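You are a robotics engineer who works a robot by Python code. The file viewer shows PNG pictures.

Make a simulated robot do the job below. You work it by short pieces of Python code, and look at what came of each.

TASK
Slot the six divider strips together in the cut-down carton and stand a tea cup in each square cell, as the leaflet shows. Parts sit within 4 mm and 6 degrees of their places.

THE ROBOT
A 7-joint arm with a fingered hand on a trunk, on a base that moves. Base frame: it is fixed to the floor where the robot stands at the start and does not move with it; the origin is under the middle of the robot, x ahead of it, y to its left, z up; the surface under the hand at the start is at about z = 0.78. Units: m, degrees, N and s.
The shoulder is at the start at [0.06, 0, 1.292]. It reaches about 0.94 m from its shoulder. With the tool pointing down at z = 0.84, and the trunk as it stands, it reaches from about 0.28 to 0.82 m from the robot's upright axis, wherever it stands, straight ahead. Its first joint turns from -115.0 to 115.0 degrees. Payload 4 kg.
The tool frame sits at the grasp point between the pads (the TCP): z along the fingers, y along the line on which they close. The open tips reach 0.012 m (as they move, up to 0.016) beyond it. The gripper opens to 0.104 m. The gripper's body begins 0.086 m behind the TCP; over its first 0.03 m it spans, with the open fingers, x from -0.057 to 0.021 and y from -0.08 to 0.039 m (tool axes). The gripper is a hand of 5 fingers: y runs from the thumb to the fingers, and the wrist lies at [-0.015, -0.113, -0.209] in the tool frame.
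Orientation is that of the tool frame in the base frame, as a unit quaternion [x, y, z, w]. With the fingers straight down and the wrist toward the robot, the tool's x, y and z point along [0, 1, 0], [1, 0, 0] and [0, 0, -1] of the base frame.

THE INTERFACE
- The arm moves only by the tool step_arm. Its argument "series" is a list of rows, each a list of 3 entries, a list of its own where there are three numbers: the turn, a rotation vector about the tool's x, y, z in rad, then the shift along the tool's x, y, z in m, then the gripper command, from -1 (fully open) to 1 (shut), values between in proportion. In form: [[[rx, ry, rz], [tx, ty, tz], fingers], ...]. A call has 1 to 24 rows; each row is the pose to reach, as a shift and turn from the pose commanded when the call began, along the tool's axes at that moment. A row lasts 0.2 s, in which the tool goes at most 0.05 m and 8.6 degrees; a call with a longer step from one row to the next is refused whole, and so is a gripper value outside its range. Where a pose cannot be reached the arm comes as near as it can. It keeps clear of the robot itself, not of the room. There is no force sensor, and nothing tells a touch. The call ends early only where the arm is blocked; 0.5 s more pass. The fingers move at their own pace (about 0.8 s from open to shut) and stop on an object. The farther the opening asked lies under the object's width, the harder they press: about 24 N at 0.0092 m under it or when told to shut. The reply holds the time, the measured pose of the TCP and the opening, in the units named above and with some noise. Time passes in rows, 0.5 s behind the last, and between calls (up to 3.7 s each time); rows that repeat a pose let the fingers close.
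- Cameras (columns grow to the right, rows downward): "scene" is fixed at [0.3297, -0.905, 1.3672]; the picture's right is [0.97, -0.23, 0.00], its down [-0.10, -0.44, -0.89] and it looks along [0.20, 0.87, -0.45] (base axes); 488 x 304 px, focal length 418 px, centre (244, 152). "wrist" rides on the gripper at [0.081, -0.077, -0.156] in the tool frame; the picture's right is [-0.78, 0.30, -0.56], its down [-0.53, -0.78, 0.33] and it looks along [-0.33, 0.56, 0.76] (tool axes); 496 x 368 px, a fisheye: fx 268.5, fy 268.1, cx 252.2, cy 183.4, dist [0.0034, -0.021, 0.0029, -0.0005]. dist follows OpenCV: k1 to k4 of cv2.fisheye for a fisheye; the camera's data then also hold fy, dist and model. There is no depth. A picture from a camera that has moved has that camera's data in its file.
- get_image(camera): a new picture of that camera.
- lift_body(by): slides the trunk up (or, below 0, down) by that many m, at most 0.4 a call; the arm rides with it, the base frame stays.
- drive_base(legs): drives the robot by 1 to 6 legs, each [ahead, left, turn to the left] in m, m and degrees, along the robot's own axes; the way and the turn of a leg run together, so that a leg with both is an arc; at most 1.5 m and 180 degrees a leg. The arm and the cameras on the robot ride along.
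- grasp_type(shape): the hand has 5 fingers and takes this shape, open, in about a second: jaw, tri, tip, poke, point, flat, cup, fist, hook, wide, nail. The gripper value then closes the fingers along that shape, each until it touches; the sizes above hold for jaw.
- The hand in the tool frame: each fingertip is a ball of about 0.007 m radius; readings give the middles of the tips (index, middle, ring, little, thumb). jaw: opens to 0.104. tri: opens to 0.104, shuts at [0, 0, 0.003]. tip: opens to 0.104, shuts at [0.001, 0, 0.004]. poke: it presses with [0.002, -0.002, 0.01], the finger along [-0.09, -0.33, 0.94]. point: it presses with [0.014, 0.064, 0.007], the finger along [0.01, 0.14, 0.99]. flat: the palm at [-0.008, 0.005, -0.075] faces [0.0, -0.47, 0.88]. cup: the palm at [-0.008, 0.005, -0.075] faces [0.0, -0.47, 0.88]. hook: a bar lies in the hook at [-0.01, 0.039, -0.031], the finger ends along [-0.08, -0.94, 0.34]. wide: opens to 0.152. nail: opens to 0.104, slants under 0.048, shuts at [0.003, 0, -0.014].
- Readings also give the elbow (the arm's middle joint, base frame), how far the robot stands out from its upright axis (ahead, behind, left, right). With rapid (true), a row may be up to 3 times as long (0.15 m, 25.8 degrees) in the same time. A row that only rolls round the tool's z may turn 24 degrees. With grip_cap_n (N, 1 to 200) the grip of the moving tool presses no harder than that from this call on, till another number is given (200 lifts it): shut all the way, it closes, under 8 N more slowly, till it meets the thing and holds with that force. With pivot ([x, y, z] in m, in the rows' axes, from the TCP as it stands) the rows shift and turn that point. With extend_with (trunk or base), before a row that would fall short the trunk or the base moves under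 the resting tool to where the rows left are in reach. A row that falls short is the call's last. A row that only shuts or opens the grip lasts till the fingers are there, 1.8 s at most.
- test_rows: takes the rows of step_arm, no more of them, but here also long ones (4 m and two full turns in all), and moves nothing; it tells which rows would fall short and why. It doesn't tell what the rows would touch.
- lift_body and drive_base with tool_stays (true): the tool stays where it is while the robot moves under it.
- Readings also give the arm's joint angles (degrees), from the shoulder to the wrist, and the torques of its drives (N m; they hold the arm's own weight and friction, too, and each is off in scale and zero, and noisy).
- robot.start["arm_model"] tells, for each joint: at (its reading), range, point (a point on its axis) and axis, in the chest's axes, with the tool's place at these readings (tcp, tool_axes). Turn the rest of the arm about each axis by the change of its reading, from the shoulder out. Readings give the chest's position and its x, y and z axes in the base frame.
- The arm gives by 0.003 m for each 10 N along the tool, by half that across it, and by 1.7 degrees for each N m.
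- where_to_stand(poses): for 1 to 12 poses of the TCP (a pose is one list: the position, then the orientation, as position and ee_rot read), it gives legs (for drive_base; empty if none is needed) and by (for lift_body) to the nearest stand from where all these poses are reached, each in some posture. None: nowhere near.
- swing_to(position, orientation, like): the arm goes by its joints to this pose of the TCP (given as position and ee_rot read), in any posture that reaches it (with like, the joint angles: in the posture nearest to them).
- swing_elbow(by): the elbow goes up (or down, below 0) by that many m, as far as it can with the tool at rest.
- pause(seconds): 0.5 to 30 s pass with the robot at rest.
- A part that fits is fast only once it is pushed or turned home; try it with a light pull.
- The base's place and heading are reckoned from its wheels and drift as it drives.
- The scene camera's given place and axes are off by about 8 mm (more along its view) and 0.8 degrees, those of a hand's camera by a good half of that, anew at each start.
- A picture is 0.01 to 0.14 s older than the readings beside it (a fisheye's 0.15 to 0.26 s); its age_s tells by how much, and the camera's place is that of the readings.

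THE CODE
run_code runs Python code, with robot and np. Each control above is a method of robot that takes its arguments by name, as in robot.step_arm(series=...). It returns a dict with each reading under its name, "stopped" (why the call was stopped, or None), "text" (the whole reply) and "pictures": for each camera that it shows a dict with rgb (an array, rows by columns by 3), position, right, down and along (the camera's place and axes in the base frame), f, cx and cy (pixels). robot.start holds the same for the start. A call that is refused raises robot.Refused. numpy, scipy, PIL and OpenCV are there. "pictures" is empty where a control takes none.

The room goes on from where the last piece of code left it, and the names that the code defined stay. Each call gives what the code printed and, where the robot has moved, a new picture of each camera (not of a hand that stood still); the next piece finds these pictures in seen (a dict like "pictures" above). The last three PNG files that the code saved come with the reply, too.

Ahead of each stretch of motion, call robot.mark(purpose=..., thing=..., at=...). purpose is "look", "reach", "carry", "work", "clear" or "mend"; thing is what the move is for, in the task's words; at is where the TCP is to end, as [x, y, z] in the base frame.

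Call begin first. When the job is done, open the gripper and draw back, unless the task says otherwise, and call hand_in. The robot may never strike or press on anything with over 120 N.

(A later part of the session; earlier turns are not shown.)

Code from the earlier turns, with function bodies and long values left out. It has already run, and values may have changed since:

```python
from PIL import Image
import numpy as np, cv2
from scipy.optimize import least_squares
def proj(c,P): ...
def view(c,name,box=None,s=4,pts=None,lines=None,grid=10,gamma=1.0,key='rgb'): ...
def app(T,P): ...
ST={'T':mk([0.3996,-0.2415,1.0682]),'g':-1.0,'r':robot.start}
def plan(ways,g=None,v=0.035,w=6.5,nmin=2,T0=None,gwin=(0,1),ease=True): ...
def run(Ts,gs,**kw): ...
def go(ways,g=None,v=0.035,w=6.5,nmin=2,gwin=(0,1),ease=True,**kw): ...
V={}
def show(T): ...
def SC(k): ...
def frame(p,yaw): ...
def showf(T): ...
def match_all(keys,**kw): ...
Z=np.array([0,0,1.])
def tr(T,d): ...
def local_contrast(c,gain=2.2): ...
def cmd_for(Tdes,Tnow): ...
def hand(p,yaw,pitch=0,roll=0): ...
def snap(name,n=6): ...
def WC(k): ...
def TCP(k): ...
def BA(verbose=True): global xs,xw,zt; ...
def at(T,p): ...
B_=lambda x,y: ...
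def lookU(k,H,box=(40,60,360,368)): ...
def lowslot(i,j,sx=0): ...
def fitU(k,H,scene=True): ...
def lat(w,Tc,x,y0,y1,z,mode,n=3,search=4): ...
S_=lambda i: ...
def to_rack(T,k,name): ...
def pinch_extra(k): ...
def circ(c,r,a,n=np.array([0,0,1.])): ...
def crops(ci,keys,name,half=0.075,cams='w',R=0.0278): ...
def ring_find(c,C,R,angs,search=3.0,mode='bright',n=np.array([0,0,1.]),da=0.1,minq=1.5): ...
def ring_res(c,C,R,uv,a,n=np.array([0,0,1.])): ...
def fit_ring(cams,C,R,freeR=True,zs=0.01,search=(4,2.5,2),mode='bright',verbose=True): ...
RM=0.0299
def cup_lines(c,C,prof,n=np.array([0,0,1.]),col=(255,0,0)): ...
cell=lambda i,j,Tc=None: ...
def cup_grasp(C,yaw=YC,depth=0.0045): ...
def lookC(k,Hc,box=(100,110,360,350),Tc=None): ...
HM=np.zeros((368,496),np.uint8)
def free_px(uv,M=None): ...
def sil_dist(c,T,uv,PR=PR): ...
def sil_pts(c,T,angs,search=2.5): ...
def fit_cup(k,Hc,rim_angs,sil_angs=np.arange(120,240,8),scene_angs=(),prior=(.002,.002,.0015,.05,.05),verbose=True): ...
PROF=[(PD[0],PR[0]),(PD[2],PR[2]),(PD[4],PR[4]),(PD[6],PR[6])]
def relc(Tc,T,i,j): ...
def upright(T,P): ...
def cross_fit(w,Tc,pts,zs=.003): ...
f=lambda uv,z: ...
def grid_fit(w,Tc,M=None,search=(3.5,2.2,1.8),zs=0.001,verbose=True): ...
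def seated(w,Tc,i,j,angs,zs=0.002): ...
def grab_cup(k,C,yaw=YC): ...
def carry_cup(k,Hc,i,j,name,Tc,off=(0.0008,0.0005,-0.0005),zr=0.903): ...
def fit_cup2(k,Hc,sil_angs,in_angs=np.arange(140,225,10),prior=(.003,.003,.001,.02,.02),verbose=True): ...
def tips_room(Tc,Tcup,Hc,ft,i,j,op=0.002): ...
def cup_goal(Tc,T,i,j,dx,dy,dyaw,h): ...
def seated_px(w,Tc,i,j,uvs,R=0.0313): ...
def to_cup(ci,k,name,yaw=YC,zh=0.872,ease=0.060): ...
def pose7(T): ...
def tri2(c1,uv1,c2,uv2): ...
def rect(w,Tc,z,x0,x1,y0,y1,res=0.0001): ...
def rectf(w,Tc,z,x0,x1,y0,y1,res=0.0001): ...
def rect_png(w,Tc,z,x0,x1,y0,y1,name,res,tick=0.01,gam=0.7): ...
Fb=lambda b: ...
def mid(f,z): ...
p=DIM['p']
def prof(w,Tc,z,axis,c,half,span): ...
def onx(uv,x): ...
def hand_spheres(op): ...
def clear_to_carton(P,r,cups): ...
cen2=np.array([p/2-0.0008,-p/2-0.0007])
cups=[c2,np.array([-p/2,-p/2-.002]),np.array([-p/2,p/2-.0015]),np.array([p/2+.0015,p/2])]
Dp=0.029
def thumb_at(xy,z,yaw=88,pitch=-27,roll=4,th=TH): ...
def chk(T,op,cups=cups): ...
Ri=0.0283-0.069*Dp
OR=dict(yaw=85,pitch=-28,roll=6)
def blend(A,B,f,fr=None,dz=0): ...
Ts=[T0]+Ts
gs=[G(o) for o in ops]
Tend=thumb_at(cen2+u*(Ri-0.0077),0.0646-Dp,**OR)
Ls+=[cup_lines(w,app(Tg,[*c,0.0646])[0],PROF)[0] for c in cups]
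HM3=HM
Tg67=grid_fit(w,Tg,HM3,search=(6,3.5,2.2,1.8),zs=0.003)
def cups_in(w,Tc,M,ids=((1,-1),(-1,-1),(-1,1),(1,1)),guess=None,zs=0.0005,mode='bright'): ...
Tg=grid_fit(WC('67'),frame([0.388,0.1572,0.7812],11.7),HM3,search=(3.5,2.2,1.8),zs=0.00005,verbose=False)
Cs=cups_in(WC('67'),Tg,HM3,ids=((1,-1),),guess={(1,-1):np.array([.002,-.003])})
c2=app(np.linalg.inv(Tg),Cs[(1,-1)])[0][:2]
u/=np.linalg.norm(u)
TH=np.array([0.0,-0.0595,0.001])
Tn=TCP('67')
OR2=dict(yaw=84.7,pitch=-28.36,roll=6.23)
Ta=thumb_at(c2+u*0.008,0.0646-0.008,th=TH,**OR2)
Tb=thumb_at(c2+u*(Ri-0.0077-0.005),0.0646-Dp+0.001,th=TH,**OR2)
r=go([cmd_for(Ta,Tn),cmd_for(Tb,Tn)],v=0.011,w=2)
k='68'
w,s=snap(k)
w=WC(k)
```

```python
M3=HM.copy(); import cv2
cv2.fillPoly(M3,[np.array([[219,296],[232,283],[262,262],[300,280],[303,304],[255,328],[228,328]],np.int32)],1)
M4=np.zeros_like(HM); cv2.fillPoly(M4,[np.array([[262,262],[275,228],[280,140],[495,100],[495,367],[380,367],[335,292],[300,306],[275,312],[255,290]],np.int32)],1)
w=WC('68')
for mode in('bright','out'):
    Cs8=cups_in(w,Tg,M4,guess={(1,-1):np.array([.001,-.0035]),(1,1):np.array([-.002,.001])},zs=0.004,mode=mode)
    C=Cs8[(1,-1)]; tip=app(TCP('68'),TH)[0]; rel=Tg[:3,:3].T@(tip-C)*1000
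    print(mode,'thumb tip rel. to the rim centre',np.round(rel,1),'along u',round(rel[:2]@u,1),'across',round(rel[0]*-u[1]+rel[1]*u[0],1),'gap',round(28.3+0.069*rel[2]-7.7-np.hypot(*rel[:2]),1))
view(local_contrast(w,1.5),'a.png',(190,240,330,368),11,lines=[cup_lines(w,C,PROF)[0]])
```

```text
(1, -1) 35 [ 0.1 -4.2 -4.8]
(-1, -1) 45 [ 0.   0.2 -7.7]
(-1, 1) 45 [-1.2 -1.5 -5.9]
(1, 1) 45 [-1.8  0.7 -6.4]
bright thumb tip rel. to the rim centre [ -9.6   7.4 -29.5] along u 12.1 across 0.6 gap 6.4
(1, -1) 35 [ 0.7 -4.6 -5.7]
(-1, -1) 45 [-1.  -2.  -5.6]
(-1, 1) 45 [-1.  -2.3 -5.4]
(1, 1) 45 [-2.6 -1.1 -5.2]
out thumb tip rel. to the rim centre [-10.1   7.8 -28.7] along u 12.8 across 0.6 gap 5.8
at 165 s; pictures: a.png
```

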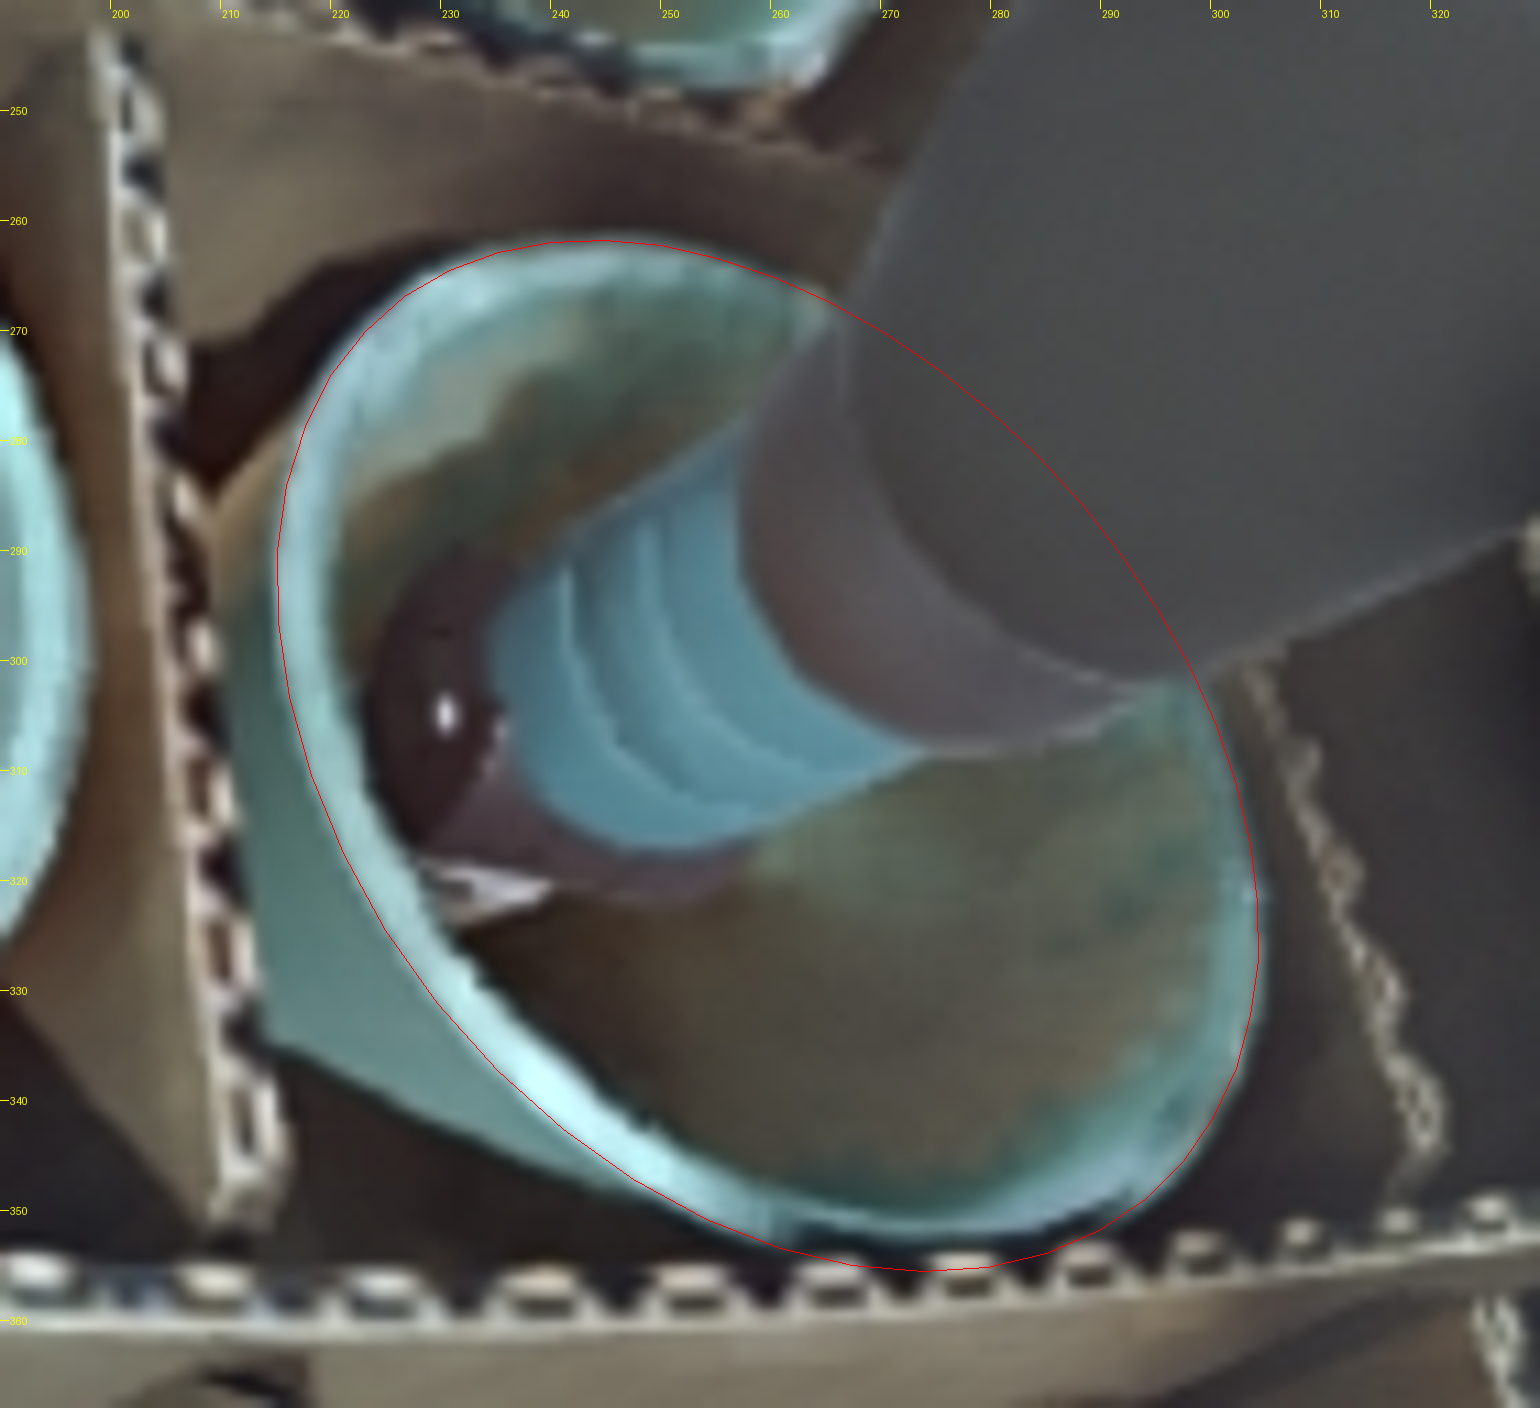

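```python
u=np.array([-0.73,0.68]); u/=np.linalg.norm(u); U=Tg[:3,:3]@np.r_[u,0]
Tpush0=ST['T'].copy()
r=go([tr(Tpush0,0.0097*U)],v=0.0022,w=2)
k='69'; w,s=snap(k); w=WC(k); print(show(TCP(k)),r['fingertips'][4])
for mode in('bright','out'):
    Cs9=cups_in(w,Tg,M4,guess={(1,-1):np.array([-.002,-.001]),(1,1):np.array([-.002,.000]),(-1,1):np.array([-.001,-.002]),(-1,-1):np.array([-.001,-.001])},zs=0.004,mode=mode)
view(local_contrast(w,1.5),'a.png',(150,200,350,368),7.5,lines=[cup_lines(w,Cs9[(1,-1)],PROF)[0]])
```

```text
t 166.8 pos [0.4137, 0.191, 0.8475] err(base mm) [-3.8  1.3 -3. ] rot err(tool deg) [-0.17  0.08  0.06] gap 0.0987 stopped None
   q [57.5, 98.0, 40.5, 87.9, 2.1, 47.2, -129.7] tau [-0.57, -16.53, 6.23, 2.46, 1.0, 0.77, 0.06] elbow [0.2515, -0.1481, 1.2403] chest z 1.2905
[0.4181 0.1891 0.8481] yaw,pitch,roll [ 84.91 -28.32   5.98] [-0.0008, -0.0593, 0.0009]
(1, -1) 35 [-1.1 -1.  -2.7]
(-1, -1) 45 [-1.9 -1.7 -1. ]
(-1, 1) 45 [-1.7 -1.9 -2.2]
(1, 1) 35 [-1.7  1.8 -3.6]
(1, -1) 35 [ 0.1 -0.7 -4.6]
(-1, -1) 44 [-1.1 -0.1 -3.3]
(-1, 1) 45 [-1.3 -0.7 -2.9]
(1, 1) 35 [-3.4 -0.8 -1.4]
at 167 s; pictures: scene, wrist, a.png
```

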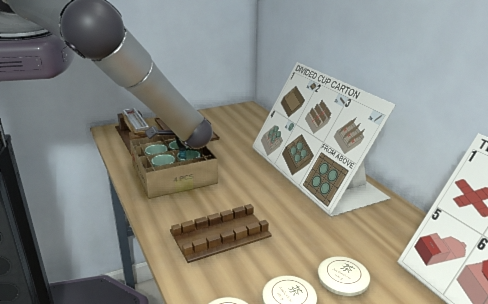

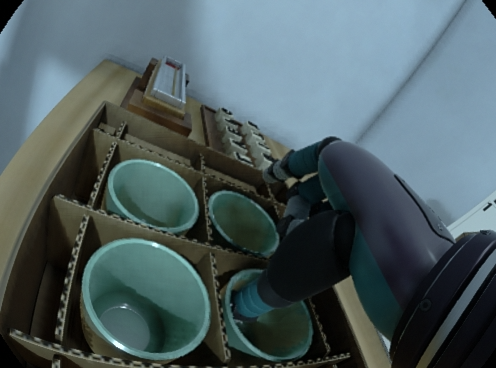

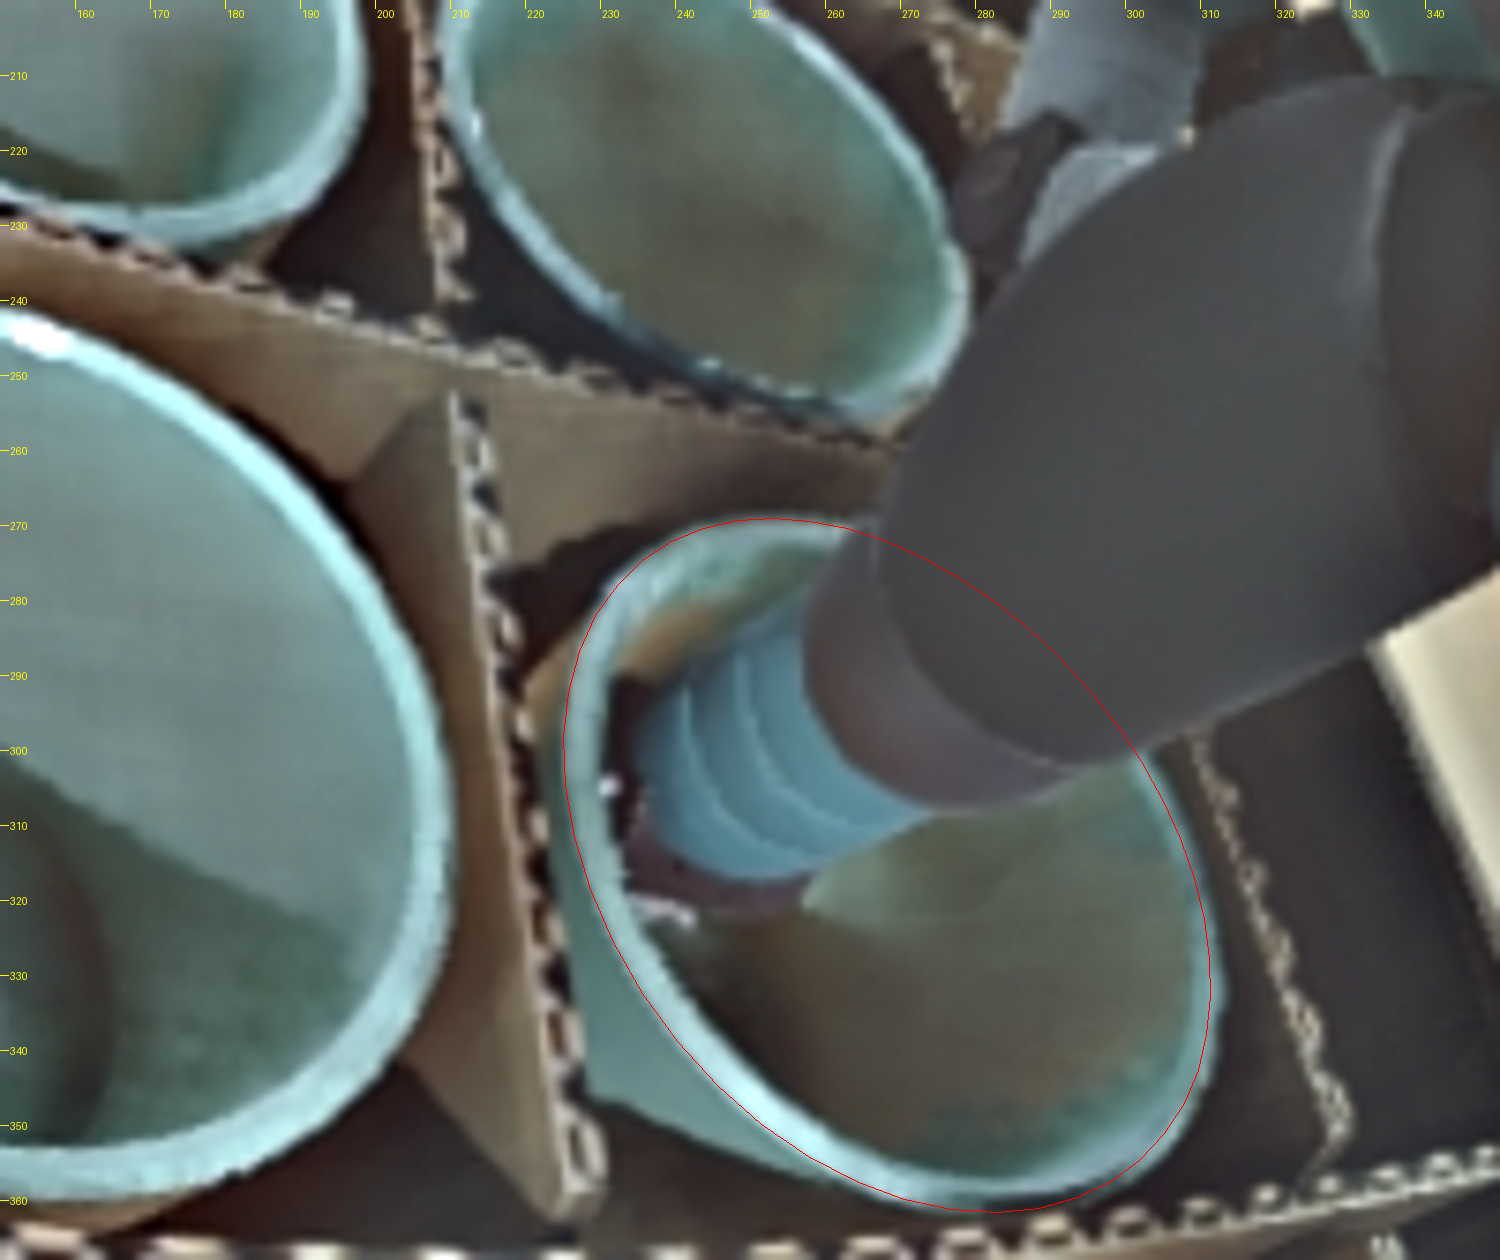

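```python
def ring_obs(w,C,R_,M,mode,sr):
    angs=np.radians(np.arange(0,360,6.)); uv=proj(w,C+R_*np.c_[np.cos(angs),np.sin(angs),0*angs]); ok=np.array([bool(free_px(q[None],M)) for q in uv])
    return ring_find(w,C,R_,angs[ok],search=sr,mode=mode)
def rel2(k,ref,mode,M,g2):
    w=dict(WC(k)); p0=np.array(w['position']); R_=RM if mode=='bright' else 0.0314; x=np.zeros(5)
    for sr in(4,2.5,1.8,1.5):
        cam=lambda x:{**w,'position':p0+x[:3]}; C2=lambda x:g2+[x[3],x[4],0]
        ob=[(c,o) for c in ref for o in ring_obs(cam(x),ref[c],R_,M,mode,sr)]; ob2=ring_obs(cam(x),C2(x),R_,M,mode,sr)
        f=lambda x:np.r_[[ring_res(cam(x),ref[c],R_,o[0],o[1])/.4 for c,o in ob],[ring_res(cam(x),C2(x),R_,o[0],o[1])/.4 for o in ob2],x[:3]/0.003]
        x=least_squares(f,x,loss='soft_l1',x_scale=1e-3).x
    return x,C2(x),cam(x)
for mode in('bright','out'):
    ref=cups_in(WC('68'),Tg,M4,guess={(1,-1):np.array([.001,-.0045]),(1,1):np.array([-.002,.000]),(-1,1):np.array([-.001,-.002]),(-1,-1):np.array([-.001,-.002])},zs=0.00005,mode=mode)
    g2=ref.pop((1,-1))
    x8,Ca,_=rel2('68',ref,mode,M4,g2); x9,Cb,cam9=rel2('69',ref,mode,M4,g2+0.002*U)
    print(mode,'cam shift',np.round(x8[:3]*1000,1),np.round(x9[:3]*1000,1),'cup 2 slid by',np.round(Tg[:3,:3].T@(Cb-Ca)*1000,1))
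rect_png(WC('68'),Tg,Tg[2,3]+0.0646,-0.02,0.09,-0.085,0.015,'a.png',0.0001,tick=0.005)
rect_png(cam9,Tg,Tg[2,3]+0.0646,-0.02,0.09,-0.085,0.015,'b.png',0.0001,tick=0.005)
```

```text
(1, -1) 35 [ 0.6 -4.  -5.4]
(-1, -1) 45 [-1.2 -2.4 -5.4]
(-1, 1) 45 [-1.3 -2.2 -5.4]
(1, 1) 45 [-2.6 -0.7 -5.4]
bright cam shift [ 0.3  0.6 -0.6] [ 0.6 -1.  -3. ] cup 2 slid by [-1.4  1.5  0. ]
(1, -1) 35 [ 0.4 -4.7 -5.4]
(-1, -1) 45 [-1.  -2.1 -5.4]
(-1, 1) 45 [-1.  -2.4 -5.4]
(1, 1) 45 [-2.4 -0.8 -5.4]
out cam shift [-0.  -0.1  0.1] [ 0.5 -1.8 -2.4] cup 2 slid by [-1.1  1.2  0. ]
at 167 s; pictures: a.png, b.png
```

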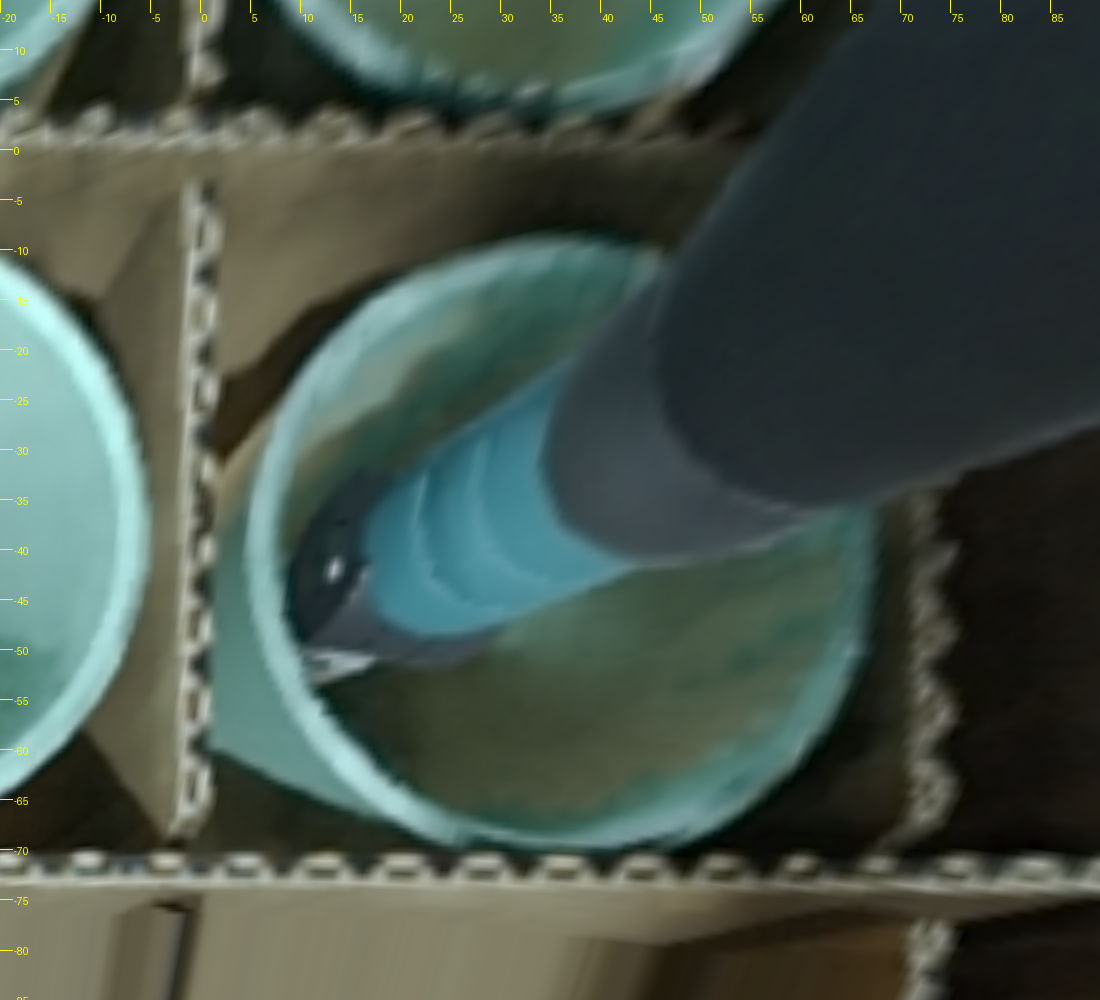

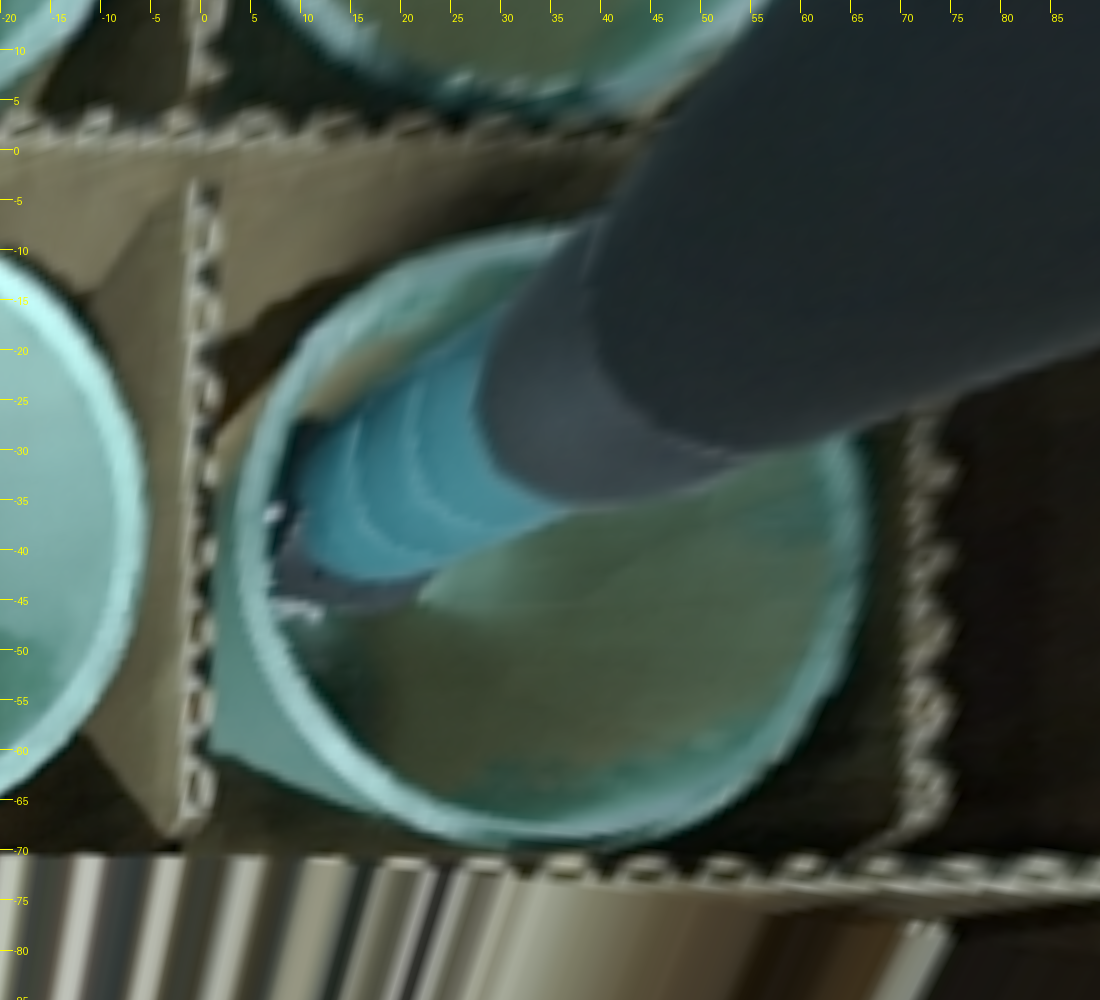

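```python
Tp=ST['T'].copy()
r=run([tr(Tp,0.0013*U),tr(Tp,0.0027*U),tr(Tp,0.0027*U),tr(Tp,0.0005*U+0.0003*Z),tr(Tp,-0.004*U+0.002*Z)],[ST['g']]*5)
k='70'; w,s=snap(k); print(show(TCP(k)))
for mode in('bright','out'):
    ref=cups_in(WC('68'),Tg,M4,guess={(1,-1):np.array([.001,-.0045]),(1,1):np.array([-.002,.000]),(-1,1):np.array([-.001,-.002]),(-1,-1):np.array([-.001,-.002])},zs=0.00005,mode=mode)
    g2=ref.pop((1,-1))
    x8,Ca,_=rel2('68',ref,mode,M4,g2); x9,Cb,cam9=rel2('70',ref,mode,M4,g2+0.0035*U)
    print(mode,'cam shift',np.round(x9[:3]*1000,1),'cup 2 slid by',np.round(Tg[:3,:3].T@(Cb-Ca)*1000,1))
rect_png(cam9,Tg,Tg[2,3]+0.0646,-0.02,0.09,-0.085,0.015,'b.png',0.0001,tick=0.005)
```

```text
t 168.1 pos [0.4173, 0.1914, 0.8498] err(base mm) [-3.6  3.8 -2.7] rot err(tool deg) [-0.17  0.08  0.06] gap 0.0919 stopped None
   q [57.3, 97.8, 40.7, 87.6, 2.2, 47.6, -129.3] tau [-1.41, -16.39, 6.65, 1.9, 1.12, 0.93, 0.11] elbow [0.254, -0.1489, 1.2428] chest z 1.2905
[0.4208 0.1875 0.8494] yaw,pitch,roll [ 84.9  -28.4    5.98]
(1, -1) 35 [ 0.6 -4.  -5.4]
(-1, -1) 45 [-1.2 -2.4 -5.4]
(-1, 1) 45 [-1.3 -2.2 -5.4]
(1, 1) 45 [-2.6 -0.7 -5.4]
bright cam shift [-1.1 -0.3 -1.9] cup 2 slid by [-4.8  3.2  0. ]
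(1, -1) 35 [ 0.4 -4.7 -5.4]
(-1, -1) 45 [-1.  -2.1 -5.4]
(-1, 1) 45 [-1.  -2.4 -5.4]
(1, 1) 45 [-2.4 -0.8 -5.4]
out cam shift [-0.7 -0.9 -1.4] cup 2 slid by [-4.8  4.1  0. ]
at 169 s; pictures: scene, wrist, b.png
```

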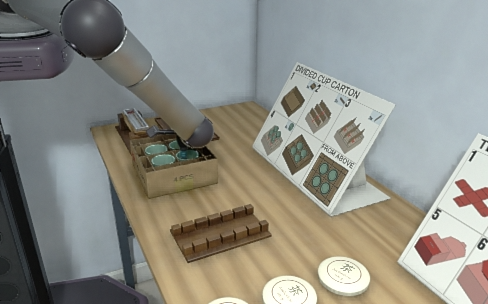

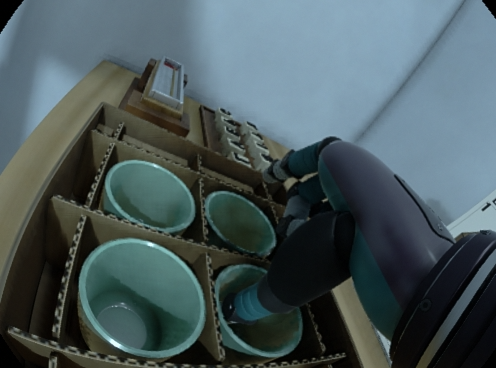

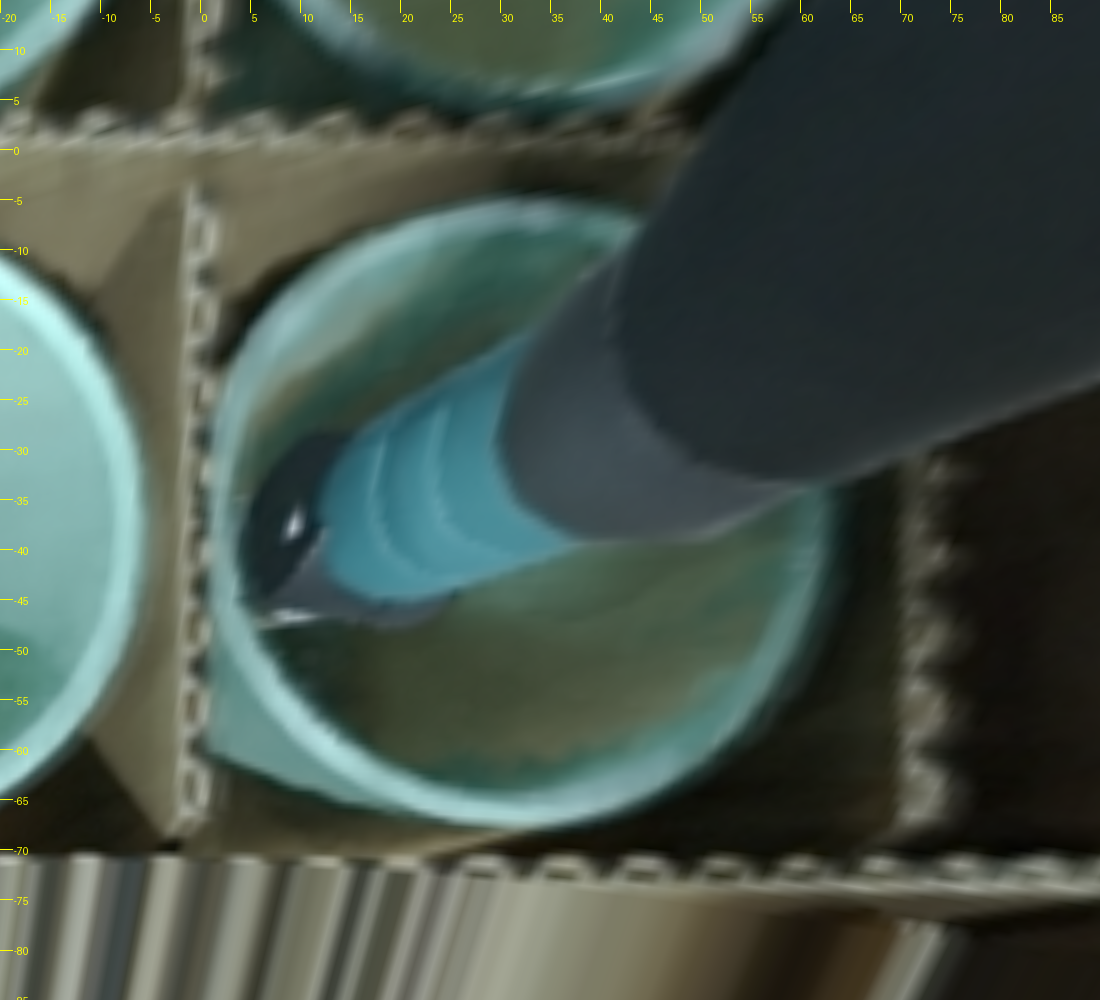

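```python
T0=ST['T'].copy(); Tf=hand([0.478,0.176,0.99],72)
robot.mark(purpose='clear',thing='carton with the four tea cups',at=[0.478,0.176,0.99])
ways=[tr(T0,0.018*Z-0.004*U),tr(T0,0.048*Z-0.009*U),blend(tr(T0,0.048*Z-0.009*U),Tf,0.5,0.45,0.008),Tf]
Ts,gs=plan(ways,g=-1.0,v=0.02,w=5)
cups[0]=cen2+np.array([-0.0015,0.001])
for T in Ts[:6]: print(np.round(T[:3,3],3),chk(tr(T,[0,0,-0.003]),0.104))
r=run(Ts,gs); print(r['fingertips'])
k='71'; w,s=snap(k); match_all(['w'+k],sr=0.008); BA(False); w=WC(k); print(show(TCP(k)))
TgF=grid_fit(w,Tg,HM,search=(4,2.2,1.8),zs=0.001)
print(np.round(app(np.linalg.inv(TgF),w['position'])*1000,1))
rect_png(w,TgF,TgF[2,3]+0.07,-0.11,0.11,-0.12,0.12,'a.png',0.00016)
```

```text
[0.422 0.187 0.855] thumb: strips 11.8, tip-cup 5.5, shaft-cup 7.2 | fingers: 16.9
[0.423 0.186 0.864] thumb: strips 13.3, tip-cup 8.0, shaft-cup 9.5 | fingers: 24.8
[0.425 0.185 0.878] thumb: strips 16.1, tip-cup 11.7, shaft-cup 15.2 | fingers: 38.8
[0.428 0.183 0.897] thumb: strips 21.9, tip-cup 21.1, shaft-cup 29.3 | fingers: 57.3
[0.433 0.182 0.915] thumb: strips 37.1, tip-cup 39.0, shaft-cup 46.8 | fingers: 75.1
[0.441 0.181 0.932] thumb: strips 53.1, tip-cup 54.4, shaft-cup 64.6 | fingers: 85.1
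t 172.2 pos [0.4753, 0.1792, 0.9859] err(base mm) [-2.7  3.2 -4.1] rot err(tool deg) [-0.43  0.18  0.06] gap 0.0919 stopped None
   q [44.8, 59.3, 41.0, 109.7, 8.4, 20.9, -100.6] tau [-0.73, -15.84, 5.49, -1.25, 0.76, 0.06, 0.1] elbow [0.2812, -0.0696, 1.4676] chest z 1.2896
[[-0.0002, 0.0579, 0.0017], [-0.0079, -0.004, -0.0482], [-0.026, -0.0065, -0.0547], [-0.0362, -0.008, -0.0624], [0.0011, -0.0596, 0.0009]]
w71 19; 
[0.4784 0.1773 0.9857] yaw,pitch,roll [71.9  -0.45  0.22]
grid [0.3873 0.1587 0.7827] yaw, lean(about y), slope(about x) [11.29  0.    0.  ]
    L-1 [(-84, -1.2), (-57, -0.8), (-43, -0.9), (-28, -0.6), (-14, -0.3), (14, -0.3), (28, -0.2), (43, 0.1), (57, -0.2), (84, 0.7)]
    L0 [(-84, -0.3), (-57, 0.4), (-43, 0.6), (-28, 0.4), (-14, 0.5), (14, 1.0), (28, 1.1), (43, 1.2), (57, 1.4), (84, 1.3)]
    L1 [(-84, -0.9), (-57, -0.9), (-43, -0.5), (-28, -0.3), (-14, -0.3), (14, 0.1), (28, -0.0), (43, 0.1), (57, 0.1), (84, 0.1)]
    U-1 [(-84, -0.6), (-57, -0.5), (-43, -0.4), (-28, -0.2), (-14, -0.1), (14, 0.0), (28, 0.0), (43, 0.2), (57, 0.4), (84, 0.2)]
    U0 [(-84, -0.2), (-57, -0.1), (-43, 0.0), (-28, -0.1), (-14, 0.2), (14, 0.3), (28, 0.3), (43, 0.4), (57, 0.5), (84, 0.3)]
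    U1 [(-84, -0.5), (-57, -0.4), (-43, -0.4), (-28, -0.2), (-14, 0.0), (14, -0.1), (28, 0.1), (43, 0.2), (57, 0.4), (84, 0.2)]
[[-16.  -28.4 358.1]]
at 173 s; pictures: scene, wrist, a.png
```

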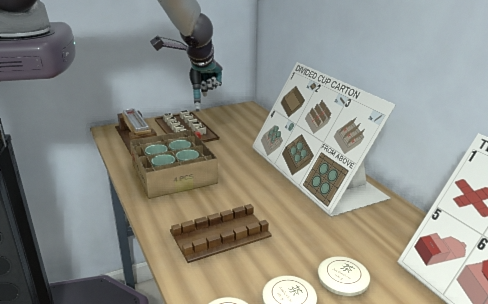

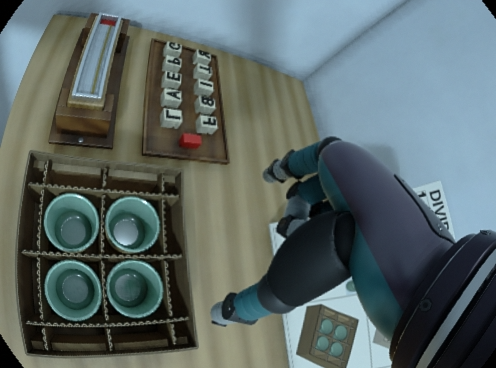

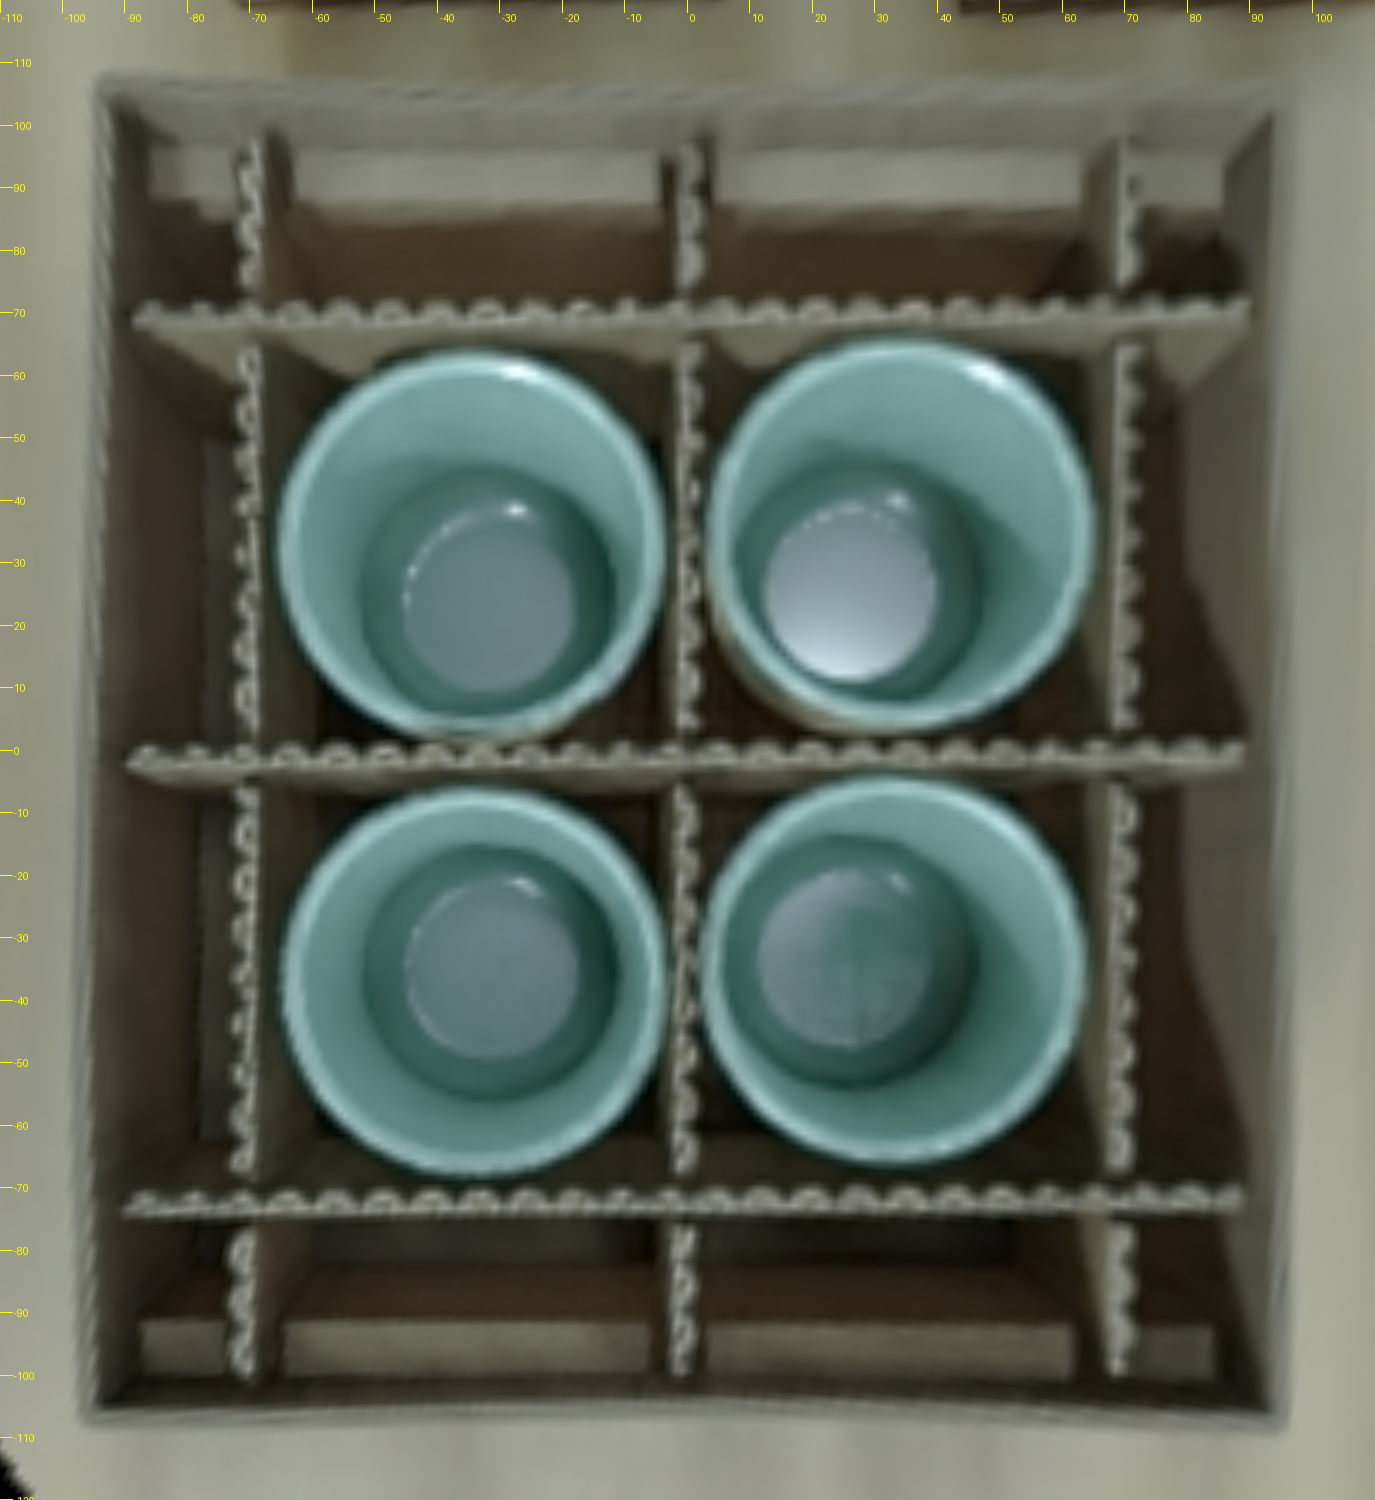

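```python
w=WC('71'); Tf_=TgF@frame([-0.0005,-0.0008,0],0)
for mode in('bright','out'):
    _=cups_in(w,Tf_,HM,zs=0.001,mode=mode,guess={(1,-1):np.array([-.001,.001])})
a=robot.start['pictures']['scene']['rgb']; b=V['71']['s']['rgb']
im=Image.fromarray(np.vstack([a,b])).resize((488*3,304*6),Image.BICUBIC); im.save('a.png')
```

```text
(1, -1) 45 [-1.3  1.  -6.1]
(-1, -1) 45 [ 1.6 -1.2 -5.6]
(-1, 1) 45 [ 1.  -1.1 -5.7]
(1, 1) 45 [-0.   1.1 -5.8]
(1, -1) 45 [-1.8  1.2 -3.3]
(-1, -1) 45 [ 1.8 -0.9 -3.4]
(-1, 1) 45 [ 1.2 -1.3 -3.7]
(1, 1) 45 [-0.3  0.8 -3.5]
at 173 s; pictures: a.png
```

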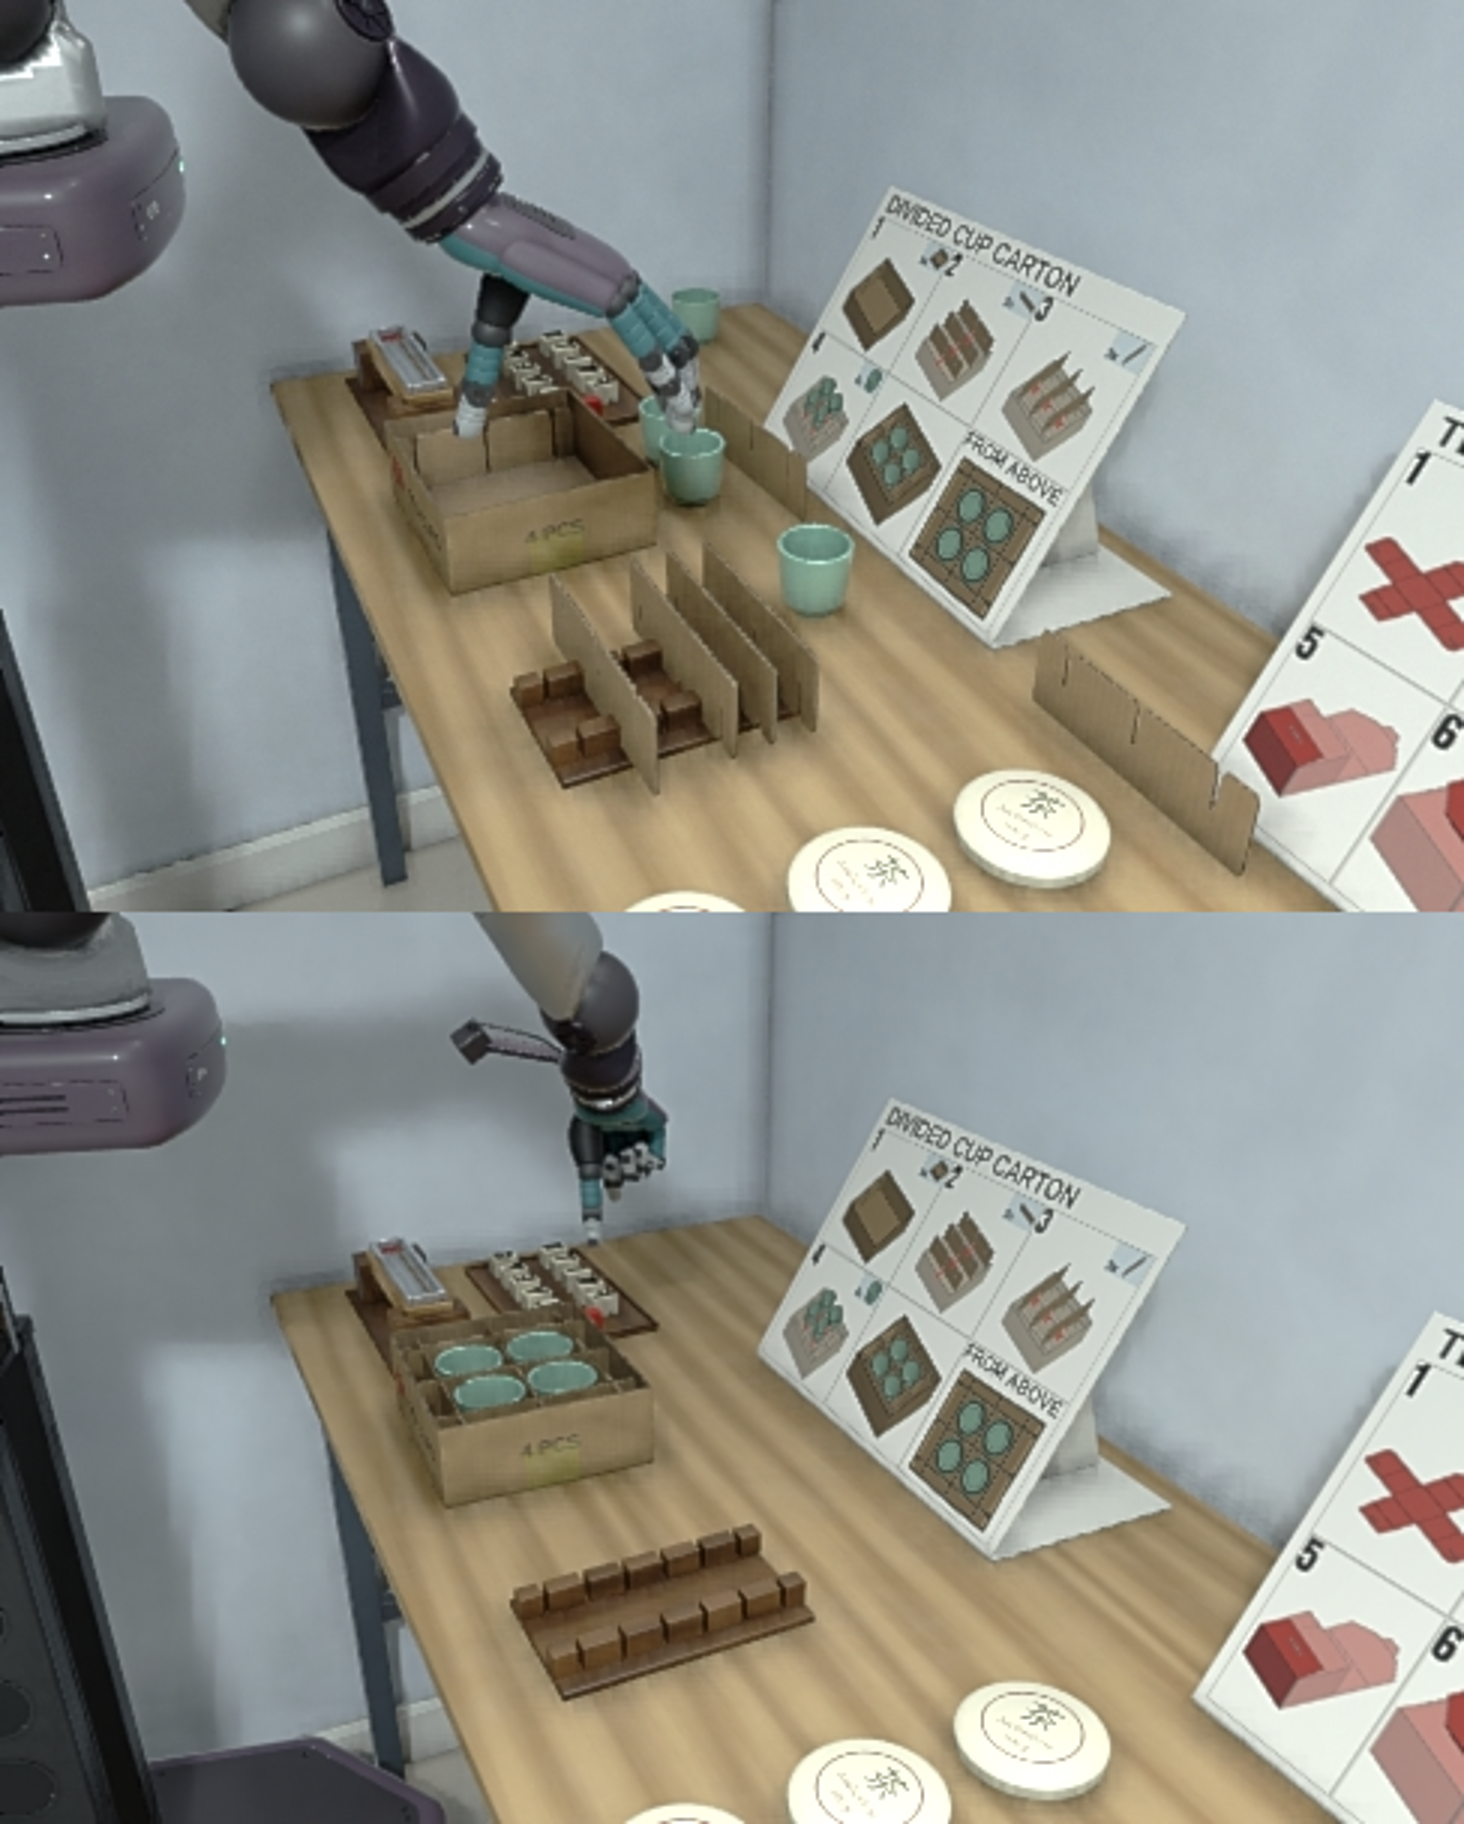

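Request:
hand_in()

```text
Handed in.
```

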